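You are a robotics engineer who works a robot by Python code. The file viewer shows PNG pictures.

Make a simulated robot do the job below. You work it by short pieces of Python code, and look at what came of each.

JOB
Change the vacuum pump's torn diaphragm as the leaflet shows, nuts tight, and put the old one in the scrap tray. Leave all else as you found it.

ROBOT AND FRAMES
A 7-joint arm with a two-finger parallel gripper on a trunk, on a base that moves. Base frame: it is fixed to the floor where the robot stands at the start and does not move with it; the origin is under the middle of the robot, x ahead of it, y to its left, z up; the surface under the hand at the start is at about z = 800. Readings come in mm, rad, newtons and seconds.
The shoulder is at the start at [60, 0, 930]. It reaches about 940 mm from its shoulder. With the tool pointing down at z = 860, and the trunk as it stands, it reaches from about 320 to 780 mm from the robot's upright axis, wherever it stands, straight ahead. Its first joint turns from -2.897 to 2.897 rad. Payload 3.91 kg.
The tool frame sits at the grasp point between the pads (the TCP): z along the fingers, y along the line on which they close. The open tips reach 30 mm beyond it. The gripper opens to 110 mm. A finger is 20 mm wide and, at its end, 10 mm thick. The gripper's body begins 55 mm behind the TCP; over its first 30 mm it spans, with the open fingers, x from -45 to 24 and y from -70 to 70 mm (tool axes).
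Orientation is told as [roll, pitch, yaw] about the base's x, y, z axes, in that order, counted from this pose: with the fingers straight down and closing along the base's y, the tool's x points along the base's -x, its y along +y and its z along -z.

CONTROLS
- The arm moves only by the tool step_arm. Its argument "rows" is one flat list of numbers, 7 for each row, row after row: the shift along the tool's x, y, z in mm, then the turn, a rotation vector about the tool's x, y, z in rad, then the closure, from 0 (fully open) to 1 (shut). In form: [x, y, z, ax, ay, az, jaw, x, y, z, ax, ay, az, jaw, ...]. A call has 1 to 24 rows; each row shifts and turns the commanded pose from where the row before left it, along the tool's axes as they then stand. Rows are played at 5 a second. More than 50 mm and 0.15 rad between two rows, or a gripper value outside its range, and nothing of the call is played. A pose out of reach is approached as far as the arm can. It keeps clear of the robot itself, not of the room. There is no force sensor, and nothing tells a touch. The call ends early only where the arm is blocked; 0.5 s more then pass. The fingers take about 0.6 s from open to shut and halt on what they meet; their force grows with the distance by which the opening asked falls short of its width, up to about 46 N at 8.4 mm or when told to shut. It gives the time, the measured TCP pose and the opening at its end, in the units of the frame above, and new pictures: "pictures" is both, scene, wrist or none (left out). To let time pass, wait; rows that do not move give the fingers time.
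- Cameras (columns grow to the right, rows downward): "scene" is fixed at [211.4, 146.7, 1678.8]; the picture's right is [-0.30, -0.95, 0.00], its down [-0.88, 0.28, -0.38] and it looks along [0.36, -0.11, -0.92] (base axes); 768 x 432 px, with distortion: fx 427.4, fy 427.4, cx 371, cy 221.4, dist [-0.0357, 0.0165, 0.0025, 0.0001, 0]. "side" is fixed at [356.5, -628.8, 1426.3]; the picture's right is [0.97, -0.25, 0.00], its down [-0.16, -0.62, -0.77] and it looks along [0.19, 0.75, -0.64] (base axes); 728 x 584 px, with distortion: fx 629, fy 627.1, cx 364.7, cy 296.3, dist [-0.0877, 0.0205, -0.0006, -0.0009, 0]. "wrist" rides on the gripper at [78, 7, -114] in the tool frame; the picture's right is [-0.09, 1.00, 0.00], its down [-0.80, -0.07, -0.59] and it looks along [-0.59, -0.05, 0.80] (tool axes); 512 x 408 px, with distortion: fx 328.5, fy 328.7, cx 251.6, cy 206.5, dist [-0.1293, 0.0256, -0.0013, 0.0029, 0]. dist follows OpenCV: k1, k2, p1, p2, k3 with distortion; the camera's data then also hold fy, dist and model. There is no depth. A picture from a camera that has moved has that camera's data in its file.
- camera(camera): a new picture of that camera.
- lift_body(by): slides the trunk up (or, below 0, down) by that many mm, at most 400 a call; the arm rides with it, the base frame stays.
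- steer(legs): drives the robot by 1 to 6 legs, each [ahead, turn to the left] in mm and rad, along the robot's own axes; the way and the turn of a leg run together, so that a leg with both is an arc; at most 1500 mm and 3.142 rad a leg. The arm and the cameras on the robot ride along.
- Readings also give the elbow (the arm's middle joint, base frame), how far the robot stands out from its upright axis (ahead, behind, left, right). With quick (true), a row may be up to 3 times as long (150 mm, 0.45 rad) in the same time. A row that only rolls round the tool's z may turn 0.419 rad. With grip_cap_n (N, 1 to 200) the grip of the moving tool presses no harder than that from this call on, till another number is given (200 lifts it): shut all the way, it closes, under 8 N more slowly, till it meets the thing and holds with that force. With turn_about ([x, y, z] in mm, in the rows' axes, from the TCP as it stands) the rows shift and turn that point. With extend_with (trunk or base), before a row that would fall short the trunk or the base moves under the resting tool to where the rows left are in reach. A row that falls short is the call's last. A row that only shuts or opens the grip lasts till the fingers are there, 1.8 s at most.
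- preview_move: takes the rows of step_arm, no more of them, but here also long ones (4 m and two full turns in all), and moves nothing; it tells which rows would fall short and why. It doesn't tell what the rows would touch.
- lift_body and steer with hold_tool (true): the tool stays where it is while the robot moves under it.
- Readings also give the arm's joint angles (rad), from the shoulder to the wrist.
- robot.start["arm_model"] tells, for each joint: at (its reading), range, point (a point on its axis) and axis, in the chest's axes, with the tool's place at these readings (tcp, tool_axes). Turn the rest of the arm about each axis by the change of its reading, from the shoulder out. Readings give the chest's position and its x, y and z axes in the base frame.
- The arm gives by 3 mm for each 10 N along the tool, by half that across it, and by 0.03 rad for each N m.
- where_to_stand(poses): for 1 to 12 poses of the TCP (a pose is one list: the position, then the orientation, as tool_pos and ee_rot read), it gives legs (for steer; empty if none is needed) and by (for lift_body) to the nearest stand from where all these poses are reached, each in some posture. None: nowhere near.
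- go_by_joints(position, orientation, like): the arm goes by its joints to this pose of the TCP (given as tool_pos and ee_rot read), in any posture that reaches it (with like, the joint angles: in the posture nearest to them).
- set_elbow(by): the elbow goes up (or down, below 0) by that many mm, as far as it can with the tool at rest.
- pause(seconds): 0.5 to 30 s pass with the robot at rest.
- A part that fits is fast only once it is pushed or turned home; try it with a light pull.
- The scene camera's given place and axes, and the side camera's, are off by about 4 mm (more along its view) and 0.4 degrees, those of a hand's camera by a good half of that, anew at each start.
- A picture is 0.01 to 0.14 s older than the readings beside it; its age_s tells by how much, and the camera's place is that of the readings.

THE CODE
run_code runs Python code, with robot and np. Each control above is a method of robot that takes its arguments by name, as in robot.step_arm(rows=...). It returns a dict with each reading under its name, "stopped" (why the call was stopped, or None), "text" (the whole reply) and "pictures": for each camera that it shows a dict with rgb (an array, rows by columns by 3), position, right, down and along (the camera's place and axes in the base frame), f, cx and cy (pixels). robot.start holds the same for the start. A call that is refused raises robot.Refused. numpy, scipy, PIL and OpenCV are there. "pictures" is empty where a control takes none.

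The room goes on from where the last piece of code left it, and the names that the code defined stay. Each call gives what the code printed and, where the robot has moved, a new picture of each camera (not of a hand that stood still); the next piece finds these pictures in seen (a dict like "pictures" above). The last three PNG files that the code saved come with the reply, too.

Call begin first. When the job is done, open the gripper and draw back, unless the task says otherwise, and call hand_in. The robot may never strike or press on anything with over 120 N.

Request:
begin()

```text
The code runs in /workdir/runs/start0.
clock: 0.0
tool_pos: [447.1, 105.5, 988.3]
ee_rot: [0.0, -0.001, 0.0]
width: 109.9
joint angles: [-0.152, 0.075, 0.12, 1.929, -0.01, 1.138, 0.276]
elbow: [125.8, 16.6, 1308.3]
trunk travel left (down, up): [-375.0, 235.0]
robot x, y, heading: [1.8, -0.3, 0.0]
stands out: [495.0, 250.0, 258.0, 258.0]
chest position: [-0.1, -0.7, 929.6]
chest axes: [[1.0, 0.0, 0.0], [0.0, 1.0, -0.0001], [0.0, 0.0001, 1.0]]
at 0 s; pictures: scene, wrist, side
```

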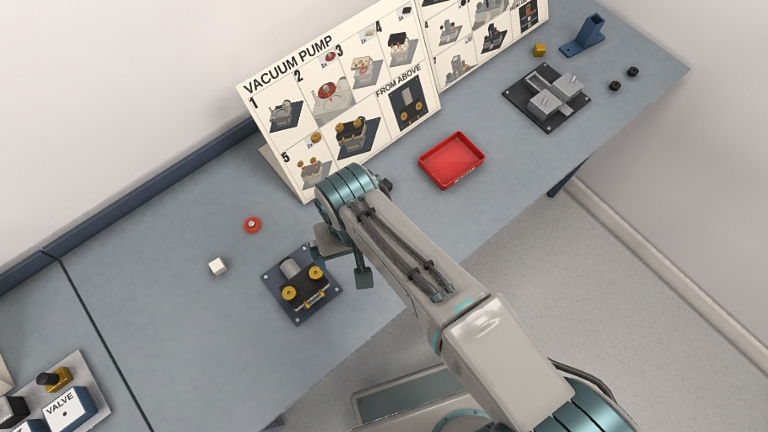

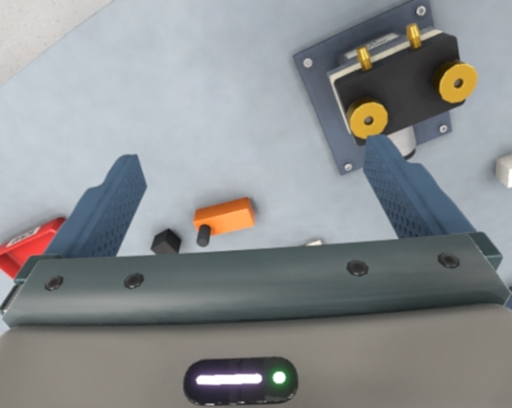

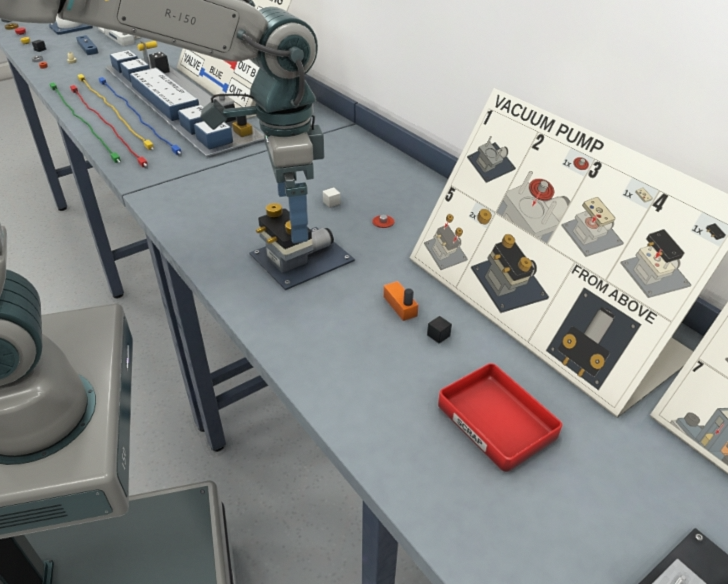

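```python
from PIL import Image
import cv2, os
print(robot.start.keys())
P=robot.start['pictures']
for k,v in P.items():
    print(k,{a:(b if a!='rgb' else b.shape) for a,b in v.items()})
print(robot.start['arm_model'])
def crop(img,box,s,name):
    im=Image.fromarray(img).crop(box)
    im=im.resize((int(im.width*s),int(im.height*s)),Image.LANCZOS); im.save(name)
crop(P['side']['rgb'],(400,80,728,420),3.5,'a.png')
crop(P['scene']['rgb'],(230,0,450,210),5,'b.png')
crop(P['side']['rgb'],(230,170,470,350),5,'c.png')
```

```text
dict_keys(['stopped', 'text', 'clock', 'tool_pos', 'ee_rot', 'width', 'joint angles', 'elbow', 'trunk travel left (down, up)', 'robot x, y, heading', 'stands out', 'chest position', 'chest axes', 'pictures', 'arm_model'])
scene {'position': array([ 211.4,  146.7, 1678.8]), 'right': array([-0.298 , -0.9546,  0.    ]), 'down': array([-0.8826,  0.2756, -0.381 ]), 'along': array([ 0.3637, -0.1135, -0.9246]), 'f': 427.4, 'cx': 371.0, 'cy': 221.4, 'fy': 427.4, 'dist': array([-0.0357,  0.0165,  0.0025,  0.0001,  0.    ]), 'model': 'radial', 'age_s': 0.086, 'rgb': (432, 768, 3)}
wrist {'position': array([ 368.7,  110.9, 1102.3]), 'right': array([8.88e-02, 9.96e-01, 6.00e-04]), 'down': array([ 0.7997, -0.0716,  0.596 ]), 'along': array([ 0.5938, -0.0524, -0.803 ]), 'f': 328.5, 'cx': 251.6, 'cy': 206.5, 'fy': 328.7, 'dist': array([-0.1293,  0.0256, -0.0013,  0.0029,  0.    ]), 'model': 'radial', 'age_s': 0.037, 'rgb': (408, 512, 3)}
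side {'position': array([ 356.5, -628.8, 1426.3]), 'right': array([ 0.9688, -0.248 ,  0.    ]), 'down': array([-0.1584, -0.6189, -0.7693]), 'along': array([ 0.1908,  0.7453, -0.6389]), 'f': 629.0, 'cx': 364.7, 'cy': 296.3, 'fy': 627.1, 'dist': array([-0.0877,  0.0205, -0.0006, -0.0009,  0.    ]), 'model': 'radial', 'age_s': 0.112, 'rgb': (584, 728, 3)}
{'at': [-0.15167, 0.07522, 0.12008, 1.92929, -0.01012, 1.13743, 0.27559], 'range': [[-2.86234, 2.86234], [-1.46608, 2.05949], [-2.56563, 2.56563], [0.03491, 2.56563], [-2.86234, 2.86234], [-2.00713, 2.00713], [-3.00197, 3.00197]], 'point': [[60.0, -0.1, -159.9], [60.0, -0.1, 0.1], [68.4, 1.2, 113.7], [124.5, 14.3, 376.2], [237.7, 45.9, 363.5], [445.6, 104.7, 263.6], [445.6, 104.7, 193.6]], 'axis': [[0.0, 0.0001, -1.0], [-0.151, 0.9885, 0.0001], [0.0743, 0.0112, 0.9972], [-0.2679, 0.9634, 0.0091], [0.8734, 0.2469, -0.4197], [-0.272, 0.9623, -0.0001], [0.0003, 0.0, -1.0]], 'slides': [False, False, False, False, False, False, False], 'tcp': [445.6, 104.7, 58.6], 'tool_axes': [[-1.0, 0.0001, -0.0003], [0.0001, 1.0, 0.0], [0.0003, 0.0, -1.0]]}
at 0 s; pictures: a.png, b.png, c.png
```

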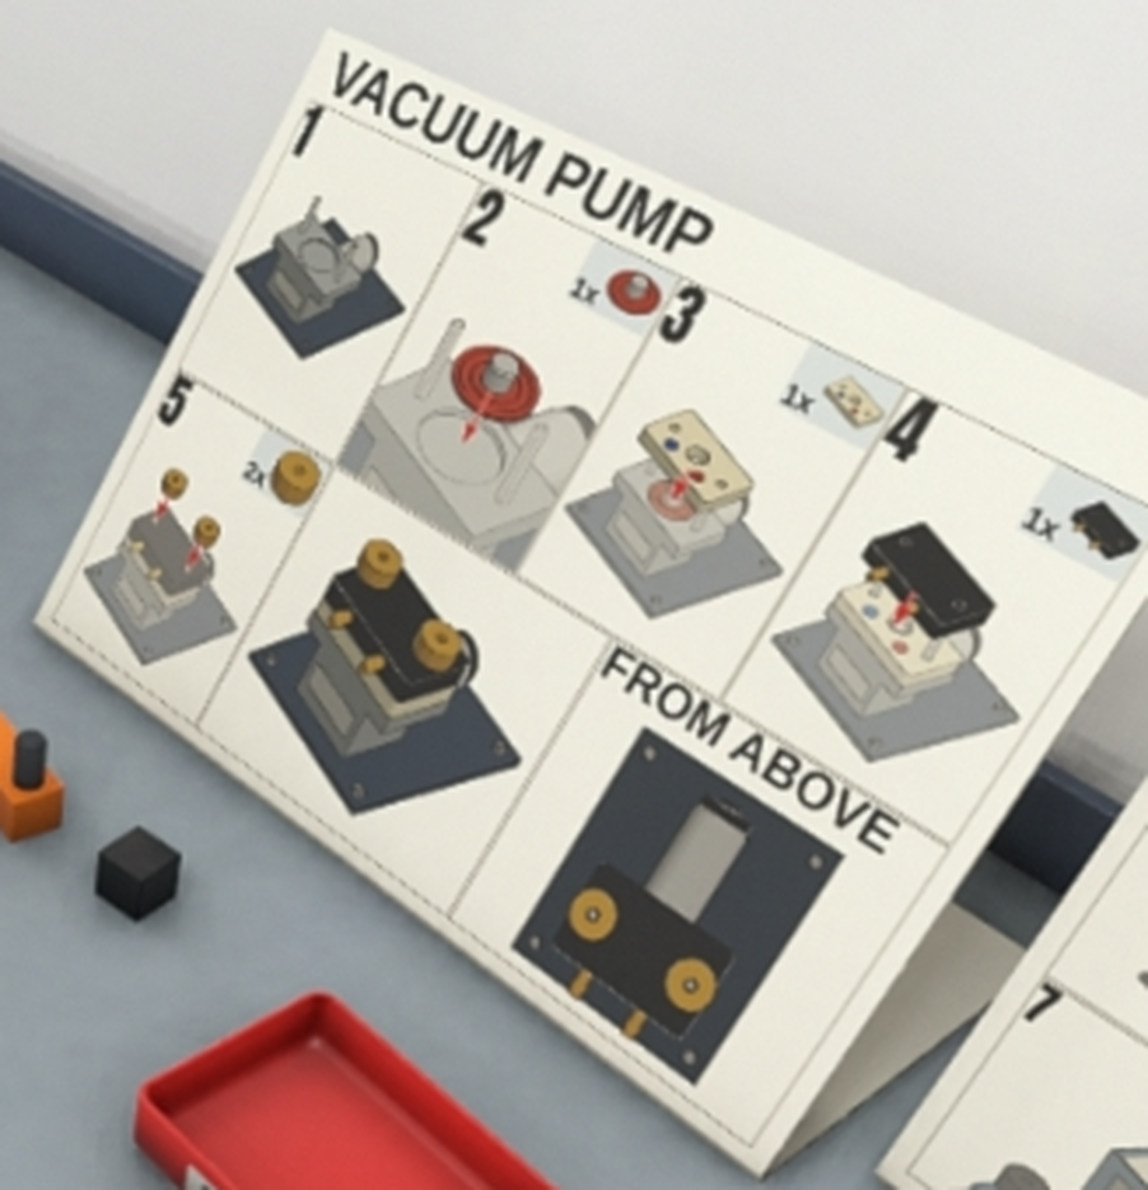

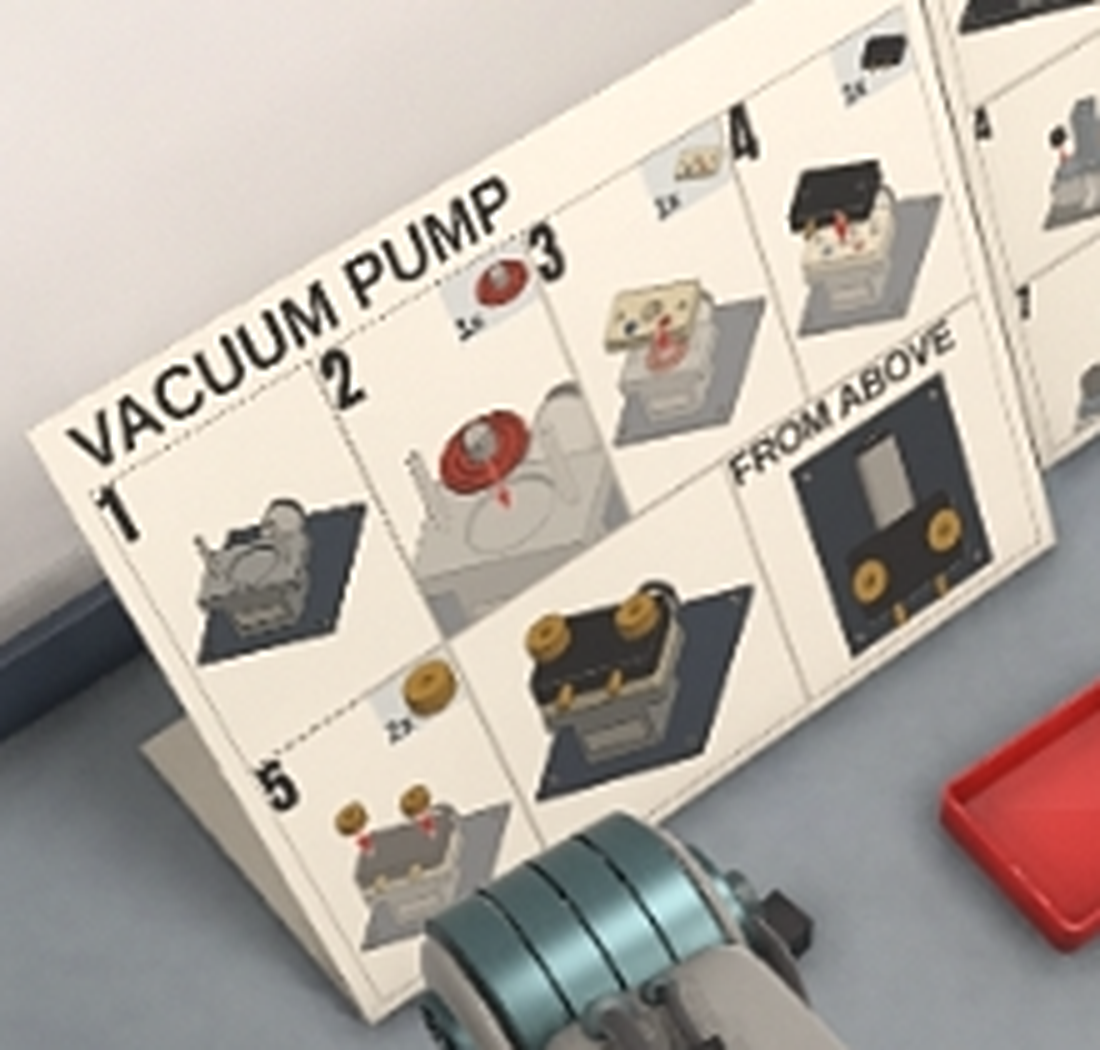

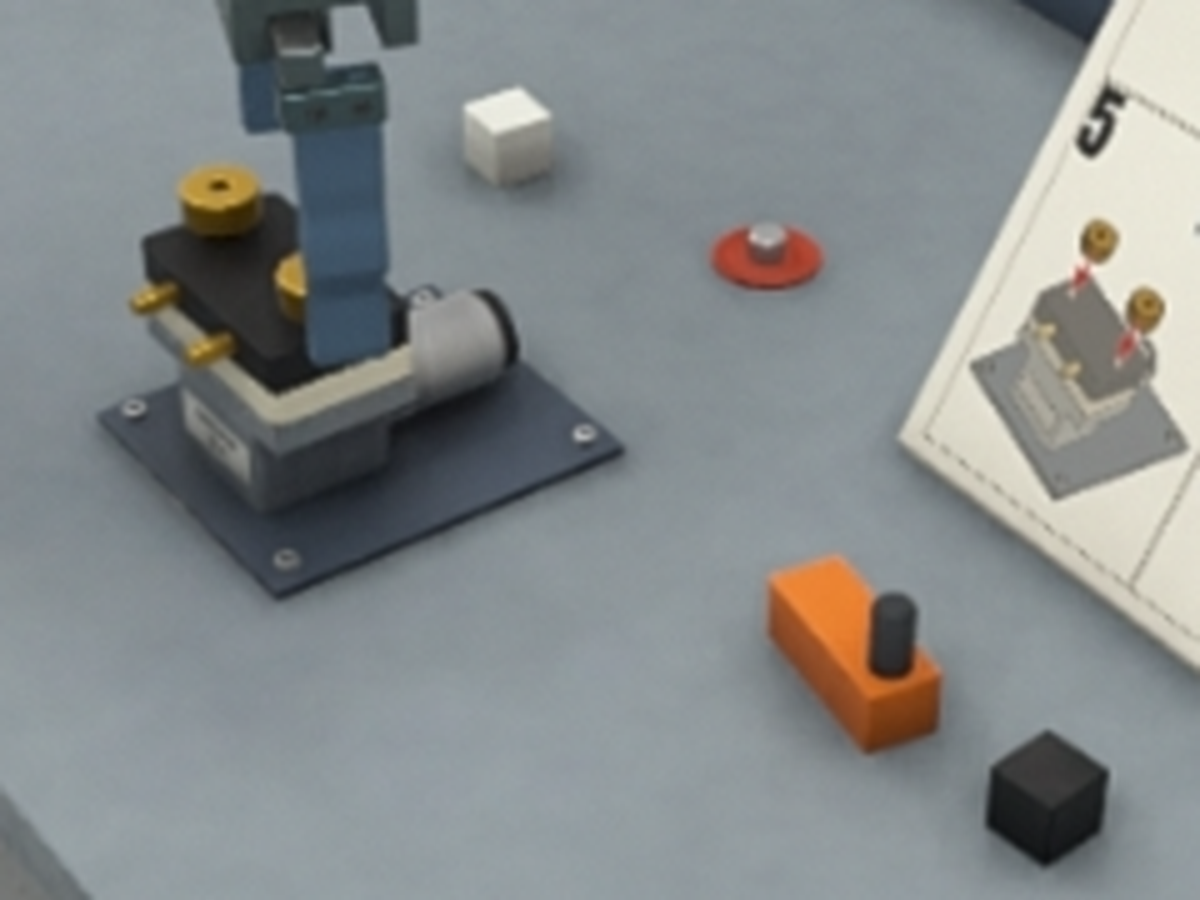

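```python
from scipy.spatial.transform import Rotation as Rot
R0=np.diag([-1.,1,-1])
def Rof(rpy): return Rot.from_euler('xyz',rpy).as_matrix()@R0
def rpyof(R): return Rot.from_matrix(R@R0.T).as_euler('xyz')
def K(c): return np.array([[c['f'],0,c['cx']],[0,c['fy'],c['cy']],[0,0,1.]])
def CR(c): 
    M=np.array([c['right'],c['down'],c['along']],float)
    u,s,vt=np.linalg.svd(M); return u@vt
def ray(c,uv):
    p=cv2.undistortPointsIter(np.array([[uv]],float),K(c),np.array(c['dist'],float),None,None,(3,100,1e-9))[0,0]
    d=CR(c).T@np.array([p[0],p[1],1]); return np.array(c['position'],float),d/np.linalg.norm(d)
def onz(c,uv,z):
    o,d=ray(c,uv); return o+d*(z-o[2])/d[2]
def proj(c,X):
    X=np.atleast_2d(np.array(X,float)); Y=(X-np.array(c['position']))@CR(c).T
    return cv2.projectPoints(Y,np.zeros(3),np.zeros(3),K(c),np.array(c['dist'],float))[0][:,0]
def tri(obs):
    A=np.zeros((3,3));b=np.zeros(3);rs=[]
    for c,uv in obs:
        o,d=ray(c,uv);M=np.eye(3)-np.outer(d,d);A+=M;b+=M@o;rs.append((M,o))
    X=np.linalg.solve(A,b); return X,[round(float(np.linalg.norm(M@(X-o))),2) for M,o in rs]
np.set_printoptions(precision=3,suppress=True,linewidth=150)
S,W,D=P['scene'],P['wrist'],P['side']
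print('nutL',tri([(S,(289,293)),(W,(458,82)),(D,(274,207.5))]))
print('nutR',tri([(S,(315.5,272)),(W,(368.5,120))]))
print('dia',tri([(S,(252,223.5)),(D,(383.5,217.5))]))
print('white',tri([(S,(217,265)),(D,(331.5,192))]))
print('screw',tri([(S,(297,321)),(W,(421,11)),(D,(256.6,251.6))]))
print('screw',tri([(S,(338,289)),(W,(307,62)),(D,(287,281.6))]))
for n,uv in dict(orange=(400,305),black=(439,332),tray=(500,420),leafL=(410,258),leafR=(619,415),edge1=(146,232),edge2=(366,490)).items(): print(n,onz(D,uv,800))
print('leaf topL',tri([(S,(236,86)),(D,(494,88))]))
```

```text
nutL (array([430.001, 237.71 , 897.886]), [2.9, 3.39, 0.59])
nutR (array([452.812, 180.575, 900.01 ]), [2.19, 2.19])
dia (array([625.673, 290.741, 814.699]), [1.19, 1.19])
white (array([548.795, 375.939, 830.26 ]), [1.37, 1.37])
screw (array([394.95 , 245.861, 811.617]), [4.2, 5.61, 1.65])
screw (array([431.238, 150.701, 814.501]), [2.94, 4.06, 1.13])
orange [590.786  68.096 800.   ]
black [628.399  -4.449 800.   ]
tray [ 648.68  -179.282  800.   ]
leafL [642.541 180.976 800.   ]
leafR [ 801.473 -212.184  800.   ]
edge1 [207.382 375.251 800.   ]
edge2 [ 458.804 -235.43   800.   ]
leaf topL (array([ 778.071,  224.836, 1066.127]), [0.8, 0.8])
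at 0 s; pictures: none, as the robot has not moved
```

```python
class St: pass
st=St(); st.p=np.array(robot.start['tool_pos'],float); st.R=Rof([0,0,0]); st.jaw=0.; st.last=robot.start
def show(r):
    print('t',r['clock'],'pos',np.array(r['tool_pos']),'rot',np.array(r['ee_rot']),'w',r['width'],'stop',r['stopped'],'| cmd',st.p,rpyof(st.R),'| q',np.array(r['joint angles']))
def mkrows(wps,step=40,rstep=0.13,p=None,R=None,jaw=None):
    p=st.p.copy() if p is None else p; R=st.R.copy() if R is None else R; j=st.jaw if jaw is None else jaw
    out=[]
    for (tp,tR,tj) in wps:
        tp=p.copy() if tp is None else np.array(tp,float); tR=R.copy() if tR is None else tR; tj=j if tj is None else tj
        rv=Rot.from_matrix(R.T@tR).as_rotvec()
        n=max(1,int(np.ceil(np.linalg.norm(tp-p)/step-1e-9)),int(np.ceil(np.linalg.norm(rv)/rstep-1e-9)))
        dp=(tp-p)/n
        for i in range(n):
            row=list(R.T@dp)+list(rv/n)+[tj]
            p=p+dp; R=R@Rot.from_rotvec(rv/n).as_matrix()
            out.append(([float(x) for x in row],p.copy(),R.copy(),tj))
        j=tj
    return out
def play(rows,verbose=True,**kw):
    r=None
    for i in range(0,len(rows),24):
        ch=rows[i:i+24]
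        r=robot.step_arm(rows=[x for c in ch for x in c[0]],**kw)
        st.p,st.R,st.jaw=ch[-1][1],ch[-1][2],ch[-1][3]; st.last=r
        if r['stopped']:
            print('STOPPED',r['text']); st.p=np.array(r['tool_pos'],float); st.R=Rof(r['ee_rot']); break
    if verbose: show(r)
    return r
def go(p=None,rpy=None,jaw=None,R=None,step=40,rstep=0.13,verbose=True,**kw):
    if rpy is not None: R=Rof(rpy)
    return play(mkrows([(p,R,jaw)],step,rstep),verbose,**kw)
def prev(p=None,rpy=None,R=None):
    if rpy is not None: R=Rof(rpy)
    rows=mkrows([(p,R,None)],100,0.3)
    print(robot.preview_move(rows=[x for c in rows for x in c[0]])['text'])
def cam(n='wrist'): return robot.camera(camera=n)['pictures'][n]
def save(c,name,box=None,s=2):
    img=c['rgb']; crop(img,box or (0,0,img.shape[1],img.shape[0]),s,name)
YAW=np.radians(22)
prev([560,-20,1080],[0,-0.45,YAW])
r=go([560,-20,1080],[0,-0.45,YAW])
print(r['text'])
L1=cam(); save(L1,'a.png')
```

```text
every row is in reach
t 1.5 pos [ 558.5  -21.2 1082. ] rot [-0.002 -0.451  0.385] w 109.9 stop None | cmd [ 560.  -20. 1080.] [ 0.    -0.45   0.384] | q [ 0.096  0.084 -0.035  1.705  0.265  0.97  -0.623]
clock: 1.5
tool_pos: [558.5, -21.2, 1082.0]
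ee_rot: [-0.002, -0.451, 0.385]
width: 109.9
joint angles: [0.096, 0.084, -0.035, 1.705, 0.265, 0.97, -0.623]
elbow: [126.9, -6.1, 1304.7]
joints allow a turn about the tool's z of: [3.665, -2.269]
trunk travel left (down, up): [-375.0, 235.0]
robot x, y, heading: [1.8, -0.3, 0.0]
stands out: [603.0, 250.0, 258.0, 258.0]
chest position: [-0.1, -0.6, 929.6]
chest axes: [[1.0, -0.0001, 0.0001], [0.0001, 1.0, -0.0002], [-0.0001, 0.0002, 1.0]]
at 2 s; pictures: scene, wrist, side, a.png
```

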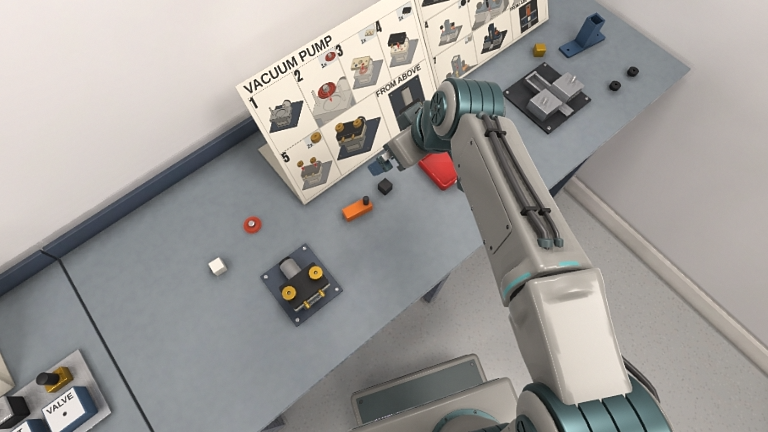

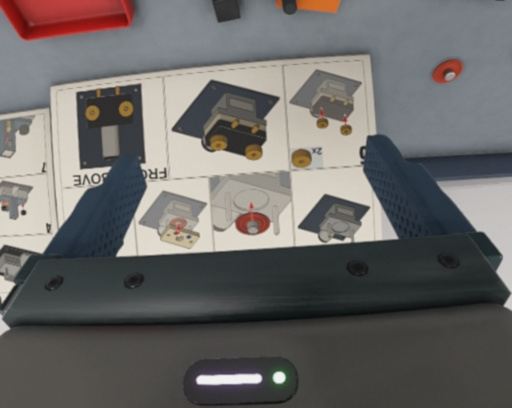

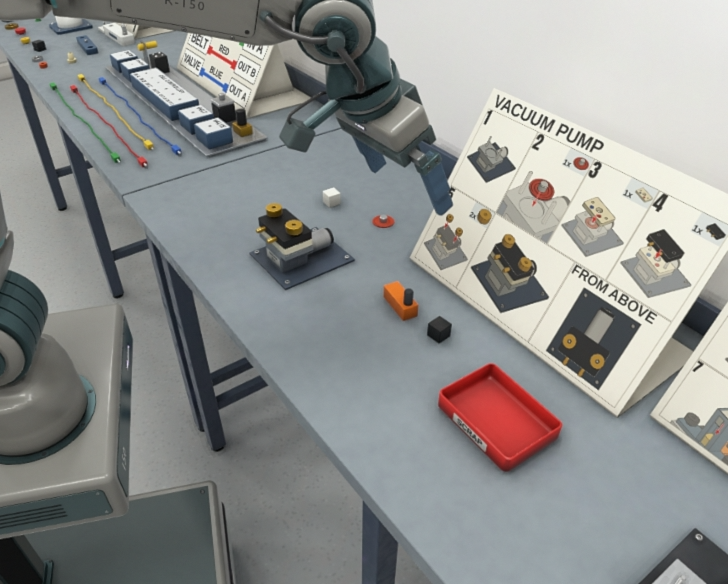

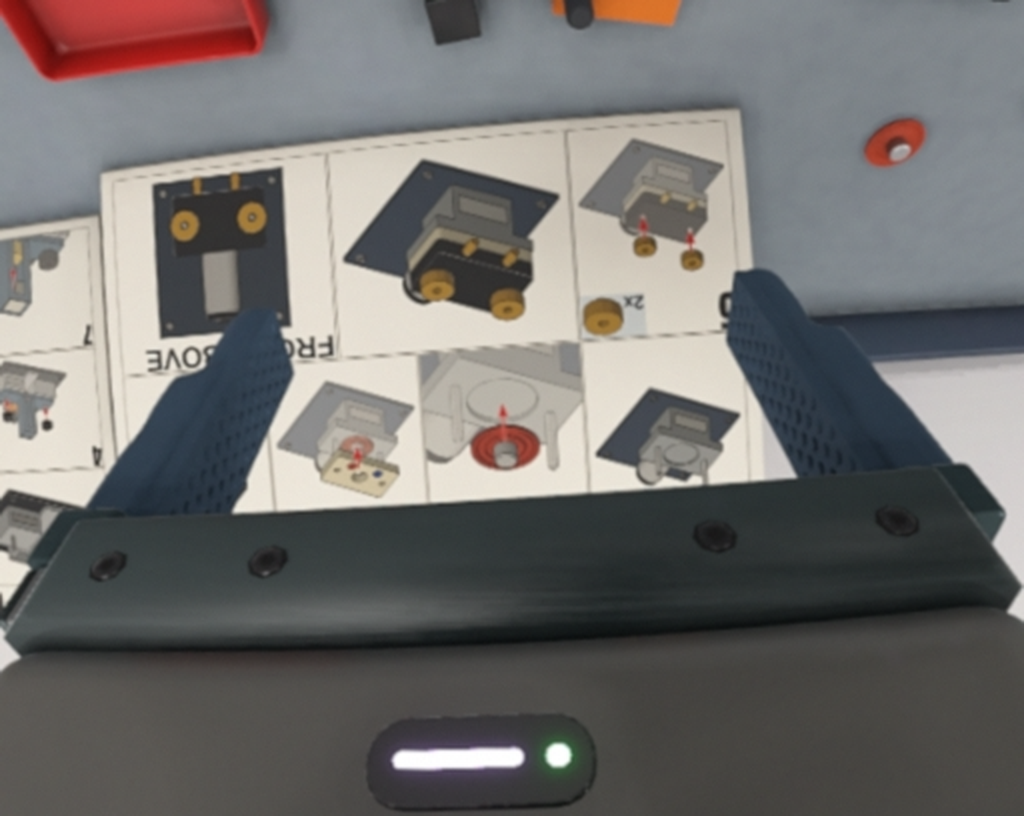

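```python
prev([755,-25,1075],[0,-0.45,YAW])
r=go([755,-25,1075],[0,-0.45,YAW])
L2=cam()
Image.fromarray(L2['rgb'][:260][::-1,::-1].copy()).resize((1536,780),Image.LANCZOS).save('a.png')
```

```text
every row is in reach
t 3.0 pos [ 747.7  -25.9 1075.7] rot [-0.002 -0.448  0.384] w 109.9 stop None | cmd [ 755.  -25. 1075.] [ 0.    -0.45   0.384] | q [ 0.084  0.654 -0.03   0.876  0.236  1.216 -0.525]
at 3 s; pictures: scene, wrist, side, a.png
```

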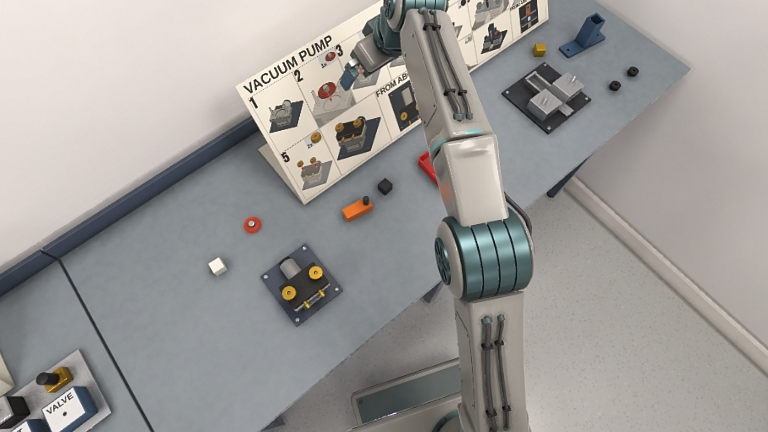

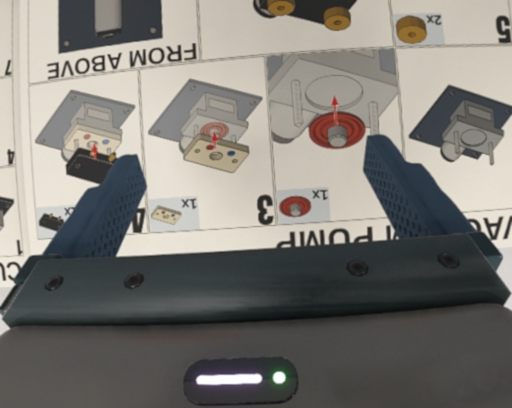

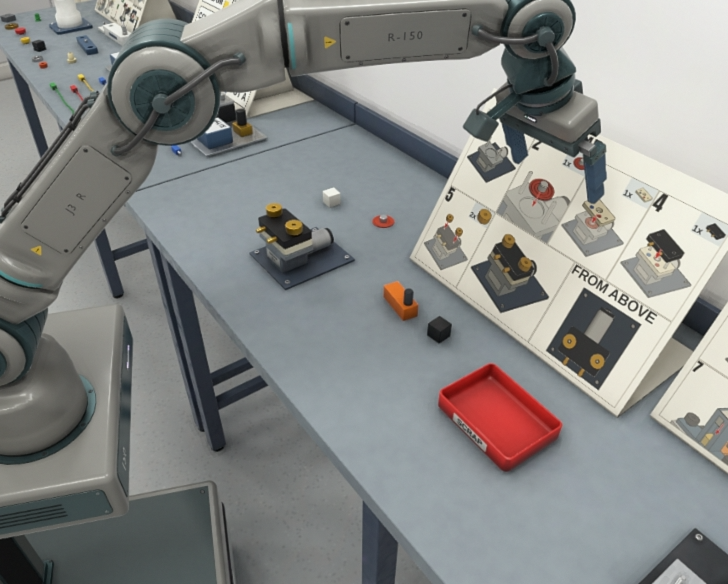

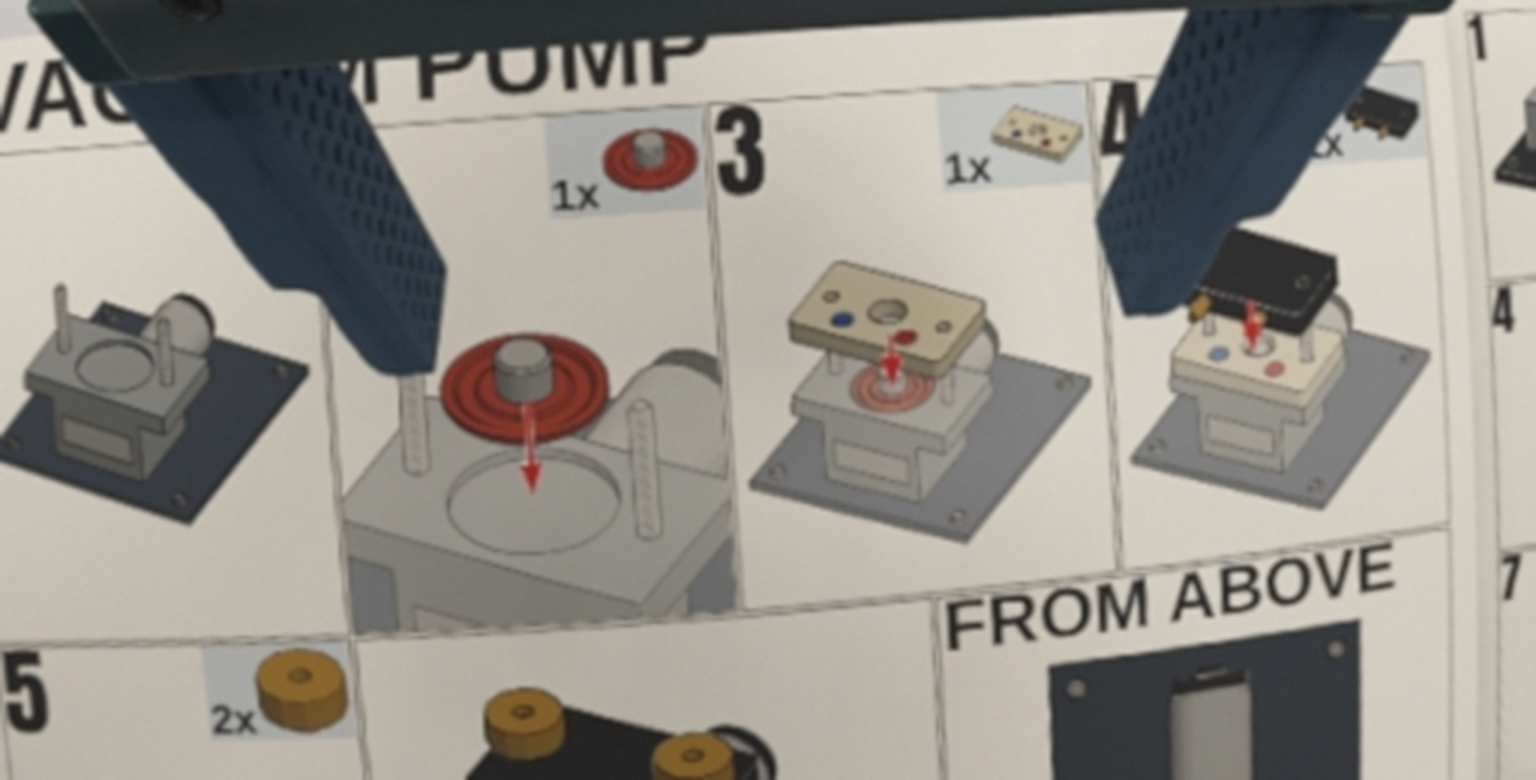

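```python
r=robot.pause(seconds=0.5); show(r); print(r['text'])
go([600,0,1080],[0,-0.2,YAW])
r=robot.pause(seconds=0.5); show(r)
go([480,225,990],[0,0.0,YAW])
r=robot.pause(seconds=0.5); show(r)
V1=cam(); save(V1,'a.png')
```

```text
t 3.5 pos [ 747.9  -26.1 1075.4] rot [-0.001 -0.45   0.384] w 109.9 stop None | cmd [ 755.  -25. 1075.] [ 0.    -0.45   0.384] | q [ 0.084  0.651 -0.03   0.885  0.237  1.211 -0.525]
clock: 3.5
tool_pos: [747.9, -26.1, 1075.4]
ee_rot: [-0.001, -0.45, 0.384]
width: 109.9
joint angles: [0.084, 0.651, -0.03, 0.885, 0.237, 1.211, -0.525]
elbow: [317.3, -20.2, 1211.3]
trunk travel left (down, up): [-375.0, 235.0]
robot x, y, heading: [1.8, -0.3, 0.0]
stands out: [793.0, 250.0, 258.0, 258.0]
chest position: [0.0, -0.7, 929.6]
chest axes: [[1.0, 0.0, -0.0001], [0.0, 1.0, -0.0001], [0.0001, 0.0001, 1.0]]
t 4.7 pos [ 597.9   -1.8 1079.3] rot [-0.001 -0.2    0.381] w 109.9 stop None | cmd [ 600.    0. 1080.] [ 0.    -0.2    0.384] | q [-0.01   0.298 -0.058  1.389  0.101  1.272 -0.445]
t 5.2 pos [ 598.    -1.9 1079.6] rot [ 0.001 -0.198  0.381] w 109.9 stop None | cmd [ 600.    0. 1080.] [ 0.    -0.2    0.384] | q [-0.01   0.302 -0.056  1.384  0.103  1.276 -0.445]
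t 7.0 pos [477.3 226.4 992.1] rot [-0.004 -0.001  0.381] w 109.9 stop None | cmd [480. 225. 990.] [0.    0.    0.384] | q [-0.41   0.26   0.106  1.679 -0.033  1.206  0.145]
t 7.5 pos [477.5 226.3 992.2] rot [-0.002  0.001  0.381] w 109.9 stop None | cmd [480. 225. 990.] [0.    0.    0.384] | q [-0.408  0.26   0.106  1.679 -0.03   1.206  0.141]
at 7 s; pictures: scene, wrist, side, a.png
```

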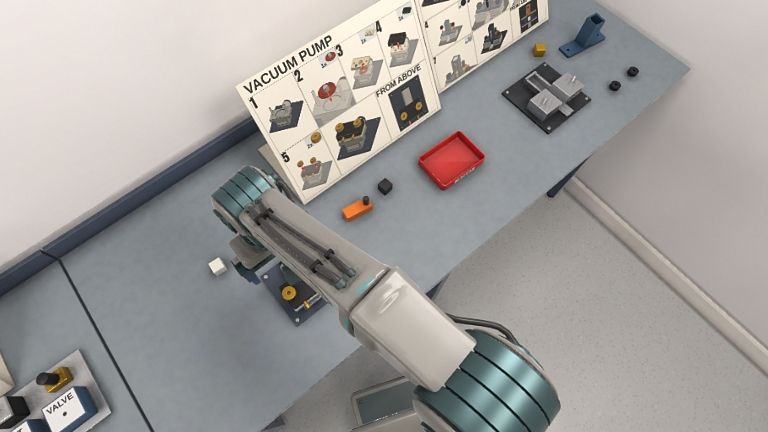

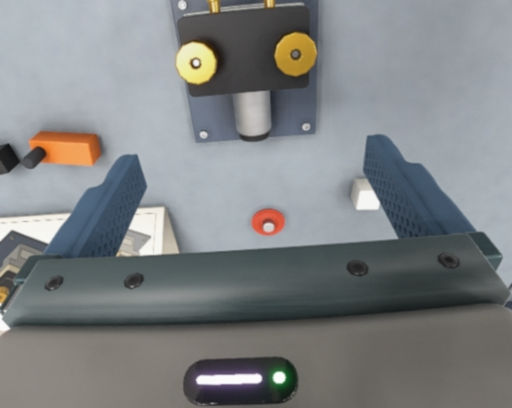

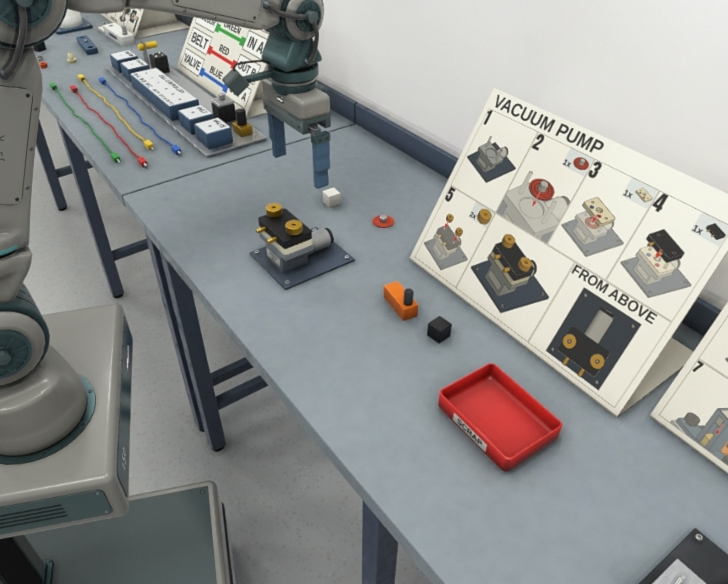

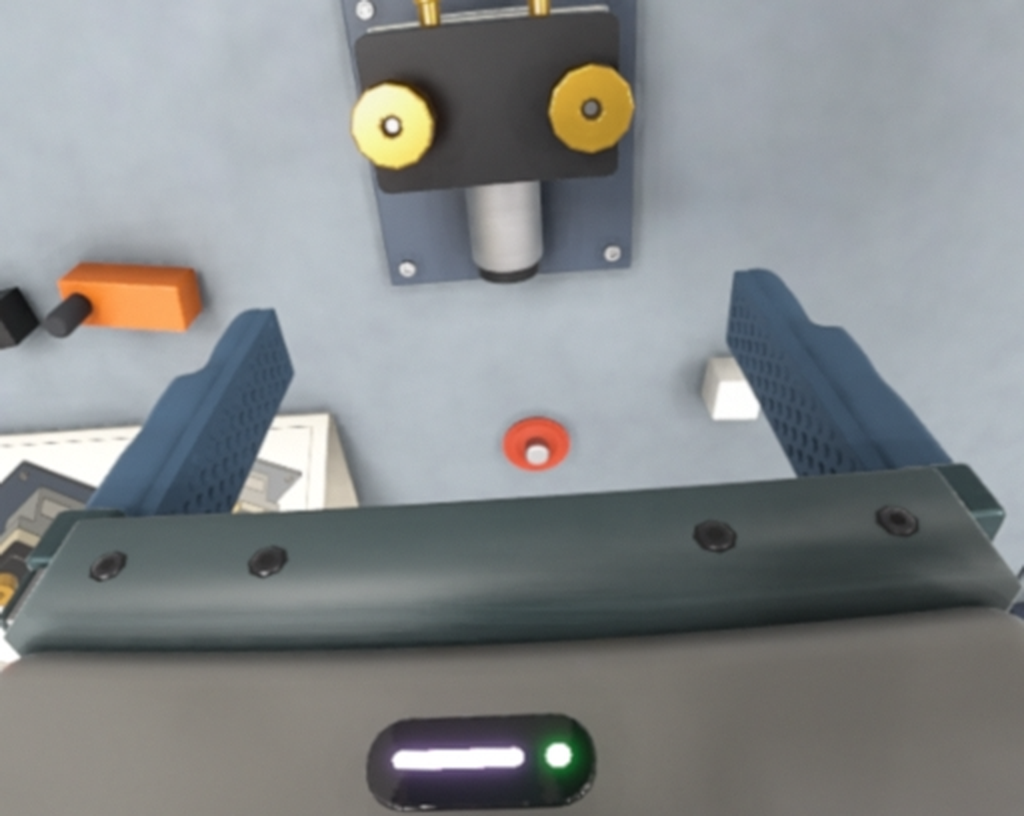

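```python
AM=robot.start['arm_model']
def fk(r):
    q=np.array(r['joint angles'])-np.array(AM['at'])
    p=np.array(AM['tcp'],float); R=np.array(AM['tool_axes'],float).T
    for i in range(6,-1,-1):
        a=np.array(AM['axis'][i],float); a/=np.linalg.norm(a)
        Q=Rot.from_rotvec(a*q[i]).as_matrix(); o=np.array(AM['point'][i])
        p=o+Q@(p-o); R=Q@R
    C=np.array(r['chest axes']).T
    return np.array(r['chest position'])+C@p, C@R
views=[]
def view(name=None):
    r=robot.camera(camera='wrist'); c=r['pictures']['wrist']; c['r']=r if 'tool_pos' in r else st.last; c['cmd']=(st.p.copy(),st.R.copy()); views.append(c)
    if name: save(c,name)
    return c
c=view(); print(c['r']['text']); print(fk(c['r'])[0],rpyof(fk(c['r'])[1]))
for p,rpy in [([440,208,965],[0,0,YAW]),([440,208,965],[0,0,YAW+0.9]),([440,208,965],[0,0,YAW+1.57]),([440,208,965],[0,0,YAW-0.9]),([440,208,965],[0,0,YAW-1.57]),([440,208,965],[0,0,YAW])]:
    go(p,rpy,rstep=0.3 if np.allclose(p,st.p) else 0.13); r=robot.pause(seconds=0.5); st.last=r; show(r); print('  fk',fk(r)[0],rpyof(fk(r)[1])); view()
def sheet(cs,name,box=(0,0,512,260),s=1.5,cols=2):
    ims=[Image.fromarray(c['rgb']).crop(box) for c in cs]; w,h=int(ims[0].width*s),int(ims[0].height*s)
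    o=Image.new('RGB',(w*cols,h*((len(ims)+cols-1)//cols)))
    for i,im in enumerate(ims): o.paste(im.resize((w,h),Image.LANCZOS),(w*(i%cols),h*(i//cols)))
    o.save(name)
sheet(views[1:7],'a.png')
```

```text
clock: 7.0
tool_pos: [477.3, 226.4, 992.1]
ee_rot: [-0.004, -0.001, 0.381]
width: 109.9
joint angles: [-0.41, 0.26, 0.106, 1.679, -0.033, 1.206, 0.145]
elbow: [182.4, 55.8, 1288.8]
joints allow a turn about the tool's z of: [2.967, -3.316]
trunk travel left (down, up): [-375.0, 235.0]
robot x, y, heading: [1.8, -0.3, 0.0]
stands out: [530.0, 250.0, 295.0, 258.0]
chest position: [0.0, -0.8, 929.7]
chest axes: [[1.0, 0.0001, -0.0001], [-0.0001, 1.0, 0.0001], [0.0001, -0.0001, 1.0]]
[476.653 224.335 992.153] [-0.004  0.001  0.379]
t 8.3 pos [437.9 208.  965. ] rot [ 0.001 -0.001  0.384] w 109.9 stop None | cmd [440. 208. 965.] [0.    0.    0.384] | q [-0.405  0.176  0.11   1.876 -0.023  1.091  0.143]
t 8.8 pos [438.  207.9 965.2] rot [-0.001  0.001  0.384] w 109.9 stop None | cmd [440. 208. 965.] [0.    0.    0.384] | q [-0.405  0.176  0.11   1.874 -0.023  1.093  0.143]
  fk [438.093 206.804 964.77 ] [-0.001  0.     0.381]
t 9.8 pos [438.3 208.  965.2] rot [0.    0.001 1.288] w 109.9 stop None | cmd [440. 208. 965.] [0.    0.    1.284] | q [-0.318  0.18   0.208  1.873 -0.042  1.094 -0.744]
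t 10.3 pos [438.1 207.9 965.3] rot [-0.001  0.001  1.283] w 109.9 stop None | cmd [440. 208. 965.] [0.    0.    1.284] | q [-0.319  0.18   0.208  1.873 -0.042  1.094 -0.74 ]
  fk [438.168 207.297 964.444] [0.001 0.001 1.283]
t 11.3 pos [439.2 209.3 965.5] rot [0.001 0.002 1.959] w 109.9 stop None | cmd [440. 208. 965.] [0.    0.    1.954] | q [-0.251  0.185  0.283  1.871 -0.059  1.096 -1.401]
t 11.8 pos [439.2 209.4 965.5] rot [0.002 0.002 1.955] w 109.9 stop None | cmd [440. 208. 965.] [0.    0.    1.954] | q [-0.253  0.185  0.283  1.871 -0.059  1.094 -1.398]
  fk [439.09  207.508 964.258] [0.    0.001 1.956]
t 13.9 pos [438.1 207.4 965.3] rot [ 0.    0.   -0.52] w 109.9 stop None | cmd [440. 208. 965.] [ 0.     0.    -0.516] | q [-0.469  0.176  0.037  1.873 -0.009  1.096  1.028]
t 14.4 pos [438.  207.5 965.3] rot [-0.002  0.    -0.516] w 109.9 stop None | cmd [440. 208. 965.] [ 0.     0.    -0.516] | q [-0.469  0.176  0.037  1.873 -0.009  1.096  1.023]
  fk [438.035 206.334 964.739] [-0.004  0.    -0.514]
t 15.5 pos [440.4 206.8 964.2] rot [-0.003 -0.002 -1.189] w 109.9 stop None | cmd [440. 208. 965.] [ 0.     0.    -1.186] | q [-0.525  0.178 -0.028  1.871  0.007  1.096  1.682]
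t 16.0 pos [439.9 206.5 964.2] rot [-0.002  0.    -1.184] w 109.9 stop None | cmd [440. 208. 965.] [ 0.     0.    -1.186] | q [-0.525  0.176 -0.028  1.873  0.005  1.096  1.679]
  fk [438.29  205.91  964.718] [-0.003 -0.001 -1.184]
t 17.6 pos [437.4 206.9 964.3] rot [-0.001 -0.003  0.388] w 109.9 stop None | cmd [440. 208. 965.] [0.    0.    0.384] | q [-0.379  0.175  0.138  1.876 -0.03   1.091  0.14 ]
t 18.1 pos [437.7 206.7 964.4] rot [-0.002 -0.001  0.385] w 109.9 stop None | cmd [440. 208. 965.] [0.    0.    0.384] | q [-0.379  0.175  0.138  1.876 -0.03   1.091  0.143]
  fk [438.209 206.017 964.775] [-0.002 -0.002  0.386]
at 18 s; pictures: scene, wrist, side, a.png
```

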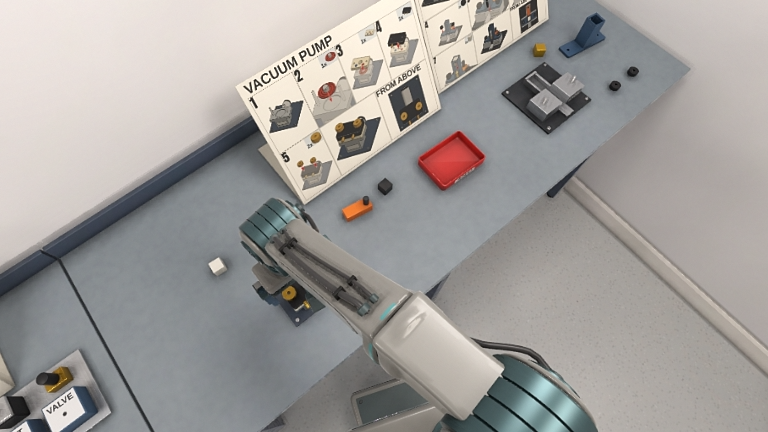

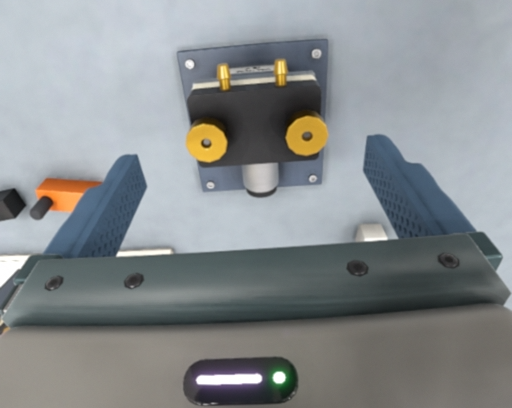

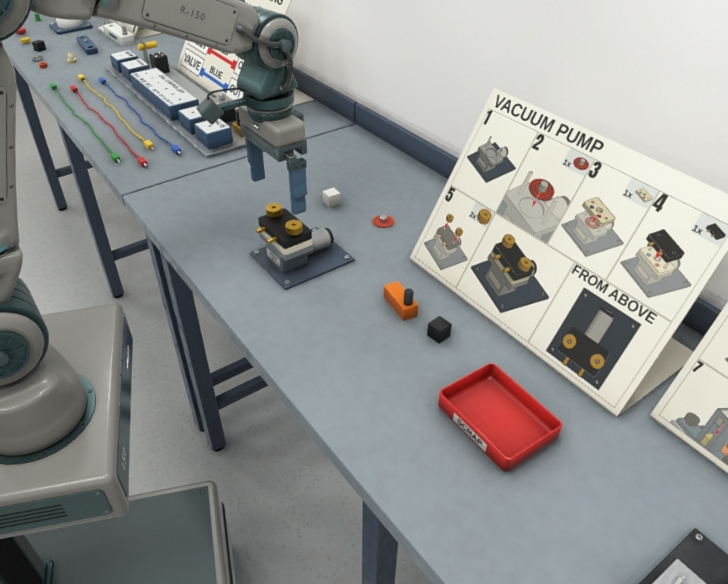

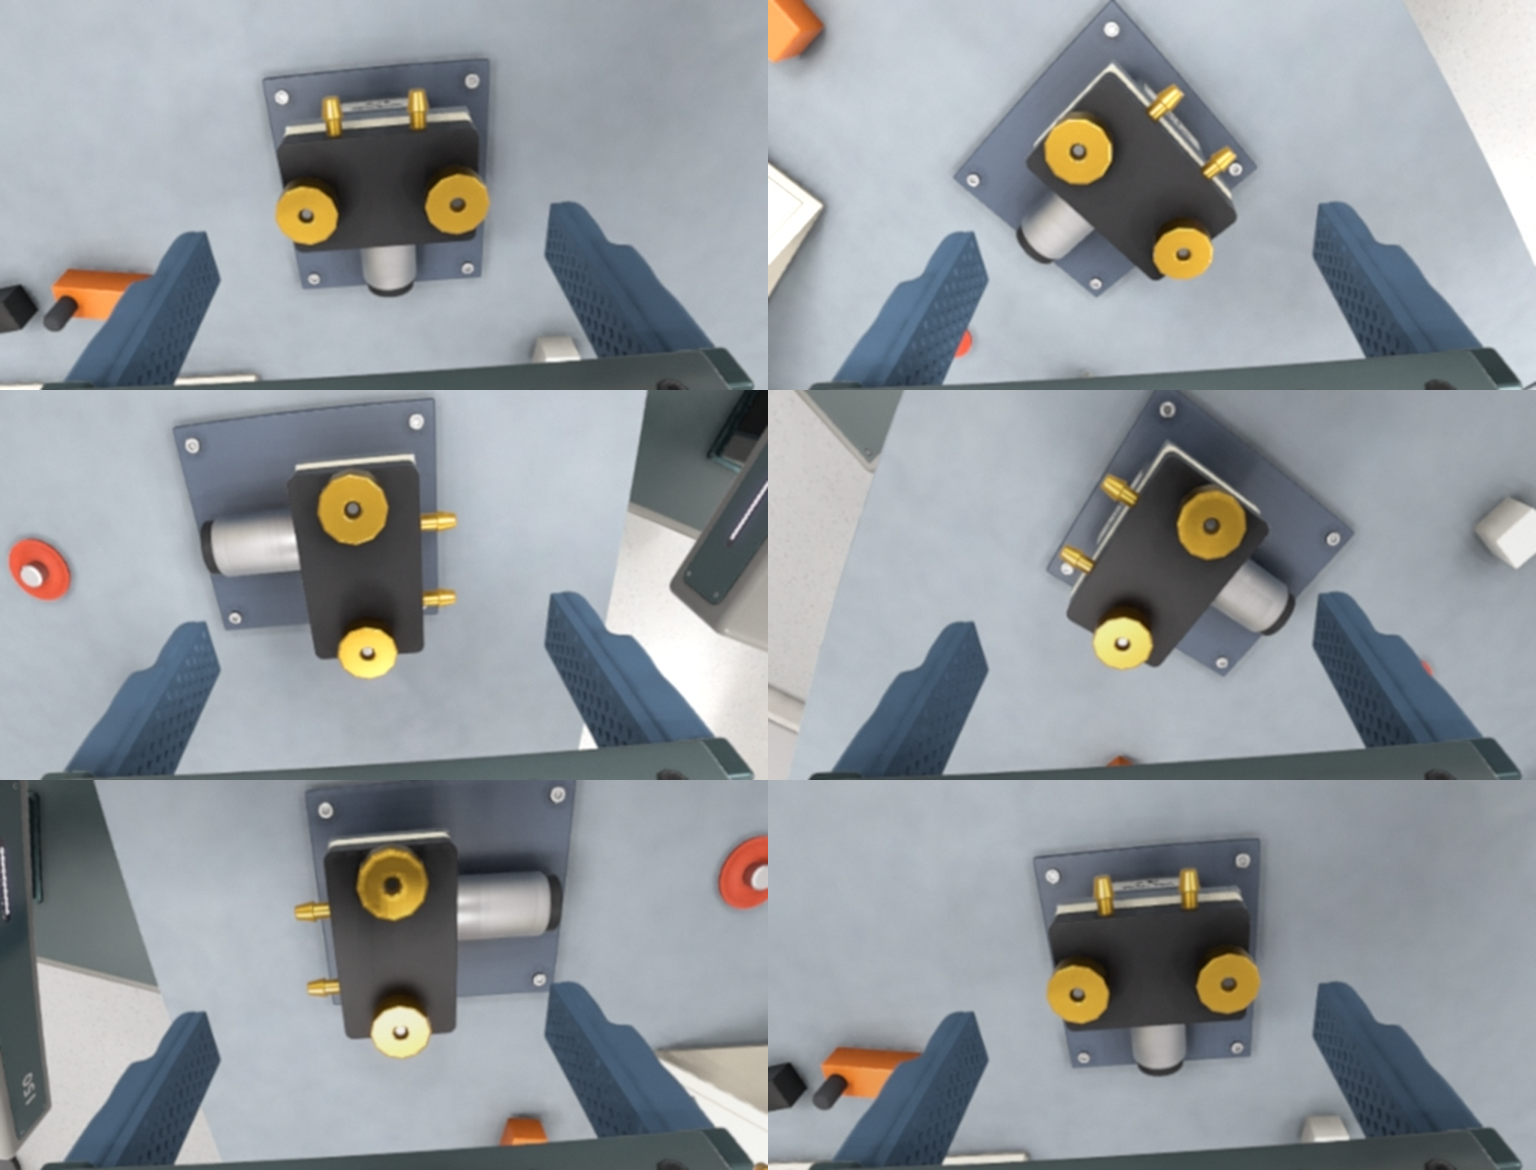

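```python
from scipy.optimize import least_squares
raw={0:(2,(0,0),dict(FR=(365,9),BR=(407,269),BL=(612.5,253.5),nR=(392.5,125),nL=(591,108))),
1:(1.5,(0,0),dict(FR=(281.5,97),FL=(472,80.5),BR=(314,279),BL=(467.5,268.5),nR=(306,215),nL=(457.5,204.5))),
2:(1.5,(768,0),dict(FR=(1111.5,29.5),FL=(1236,169),BR=(973,180),BL=(1096,284),nR=(1078.5,151),nL=(1183.5,254))),
3:(1.5,(0,390),dict(FR=(416.5,422),BR=(192,445),BL=(235,618),nR=(353,509),nL=(367.5,652.5))),
4:(1.5,(768,390),dict(FL=(1167,409.5),FR=(1066.5,569),BL=(1333,538.5),BR=(1222,663),nL=(1211,525),nR=(1122.5,643))),
5:(1.5,(0,780),dict(FL=(325.5,810),BL=(558,794.5),BR=(539.5,979.5),nL=(392.5,885),nR=(400.5,1031))),
6:(1.5,(768,780),dict(FR=(1052,876),FL=(1243,860),BR=(1084,1058),BL=(1237.5,1048),nR=(1077.5,994.5),nL=(1228.5,984)))}
OBS=[]
for i,(s,o,d) in raw.items():
    for n,uv in d.items(): OBS.append((i,n,(np.array(uv)-o+0.5)/s-0.5))
for c in views:
    Rm=Rof(c['r']['ee_rot']); print(Rm.T@(c['position']-np.array(c['r']['tool_pos'])), Rot.from_matrix(Rm.T@CR(c).T).as_rotvec())
CP0=np.mean([Rof(c['r']['ee_rot']).T@(c['position']-np.array(c['r']['tool_pos'])) for c in views[1:]],0)
CR0=Rot.from_matrix([Rof(c['r']['ee_rot']).T@CR(c).T for c in views[1:]]).mean().as_matrix()
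def mkcam(c,p,R,x):
    d=dict(c); d['position']=p+R@(CP0+x[:3]); M=R@CR0@Rot.from_rotvec(x[3:6]).as_matrix()
    d['right'],d['down'],d['along']=M.T; return d
def poseof(c,mode):
    if mode=='meas': return np.array(c['r']['tool_pos']),Rof(c['r']['ee_rot'])
    if mode=='fk': return fk(c['r'])
    if mode=='cmd': return c['cmd']
names=['FR','FL','BR','BL','nR','nL']
for mode in ['meas','fk','cmd']:
    X0=np.array([tri([(views[i],uv) for i,m,uv in OBS if m==n])[0] for n in names])
    def res(x):
        X=x[6:].reshape(-1,3); cs={i:mkcam(views[i],*poseof(views[i],mode),x) for i in raw}
        return np.concatenate([proj(cs[i],X[names.index(n)])[0]-uv for i,n,uv in OBS]+[x[:3]/2.5*0.7,x[3:6]/0.004*0.7])
    s=least_squares(res,np.r_[np.zeros(6),X0.ravel()],x_scale='jac')
    print(mode,'rms',np.sqrt(np.mean(s.fun[:-6]**2)),s.x[:3],s.x[3:6]*1000); print(s.x[6:].reshape(-1,3))
    if mode=='meas': print('raw',X0); XM=s.x.copy()
```

```text
[  79.324    5.079 -114.201] [-0.481 -0.523  1.597]
[  77.393    6.954 -112.63 ] [-0.483 -0.528  1.599]
[  77.513    6.279 -114.829] [-0.483 -0.527  1.598]
[  79.251    7.258 -112.727] [-0.483 -0.527  1.596]
[  77.217    5.981 -114.112] [-0.481 -0.526  1.594]
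[  76.894    6.363 -115.113] [-0.48  -0.527  1.599]
[  77.105    6.786 -113.891] [-0.482 -0.525  1.596]
meas rms 0.7889872226400058 [2.11  0.179 0.634] [-0.968  1.824  1.099]
[[434.741 153.725 804.825]
 [397.94  248.045 801.668]
 [543.887 196.359 803.594]
 [506.711 290.71  803.832]
 [456.409 182.837 889.322]
 [433.524 241.32  889.782]]
raw [[434.876 154.118 812.16 ]
 [398.68  246.346 811.377]
 [541.189 195.64  810.809]
 [504.923 287.853 810.74 ]
 [455.909 182.571 894.757]
 [433.506 239.621 895.227]]
fk rms 0.37257057050397324 [-0.237  0.451 -0.1  ] [0.83  0.096 4.129]
[[434.549 154.016 811.836]
 [398.669 246.281 810.414]
 [541.042 195.215 810.308]
 [505.159 287.643 810.239]
 [455.675 182.342 894.453]
 [433.534 239.52  894.857]]
cmd rms 0.6865813584431886 [ 0.604  0.791 -0.   ] [ 2.11  -4.987 10.366]
[[436.15  154.316 806.869]
 [400.434 249.118 803.791]
 [545.023 195.479 804.743]
 [509.345 290.172 804.553]
 [457.736 182.972 891.208]
 [435.774 241.358 891.434]]
at 18 s; pictures: none, as the robot has not moved
```

```python
PY=0.370
def settle():
    r=robot.pause(seconds=0.5); st.last=r; return r
CEN=np.array([444.6,210.9,894.6])
ex=np.array([np.cos(PY),np.sin(PY),0]); ey=np.array([-np.sin(PY),np.cos(PY),0]); ez=np.array([0,0,1.])
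def lookpose(target,yaw,pitch,d=85,roll=0):
    R=Rof([roll,pitch,yaw]); al=R@CR0[:,2]; dn=R@CR0[:,1]
    v=al-0.25*dn; v/=np.linalg.norm(v)
    camp=np.array(target)-v*(137+d); return camp-R@CP0,R
tests=[(PY,-0.6),(PY,0.5),(PY+1.57,-0.6),(PY-1.57,-0.6),(PY+0.8,-0.5),(PY-0.8,-0.5)]
for y,pt in tests:
    p,R=lookpose(CEN-[0,0,20],y,pt); print(y,pt,p); prev(p,R=R)
```

```text
0.37 -0.6 [390.896 191.005 946.006]
every row is in reach
0.37 0.5 [479.399 225.332 958.023]
every row is in reach
1.94 -0.6 [464.452 157.18  946.006]
every row is in reach
-1.2000000000000002 -0.6 [424.662 264.588 946.006]
every row is in reach
1.17 -0.5 [424.349 165.341 951.366]
every row is in reach
-0.43000000000000005 -0.5 [399.652 232.473 951.366]
every row is in reach
at 18 s; pictures: scene, wrist, side
```

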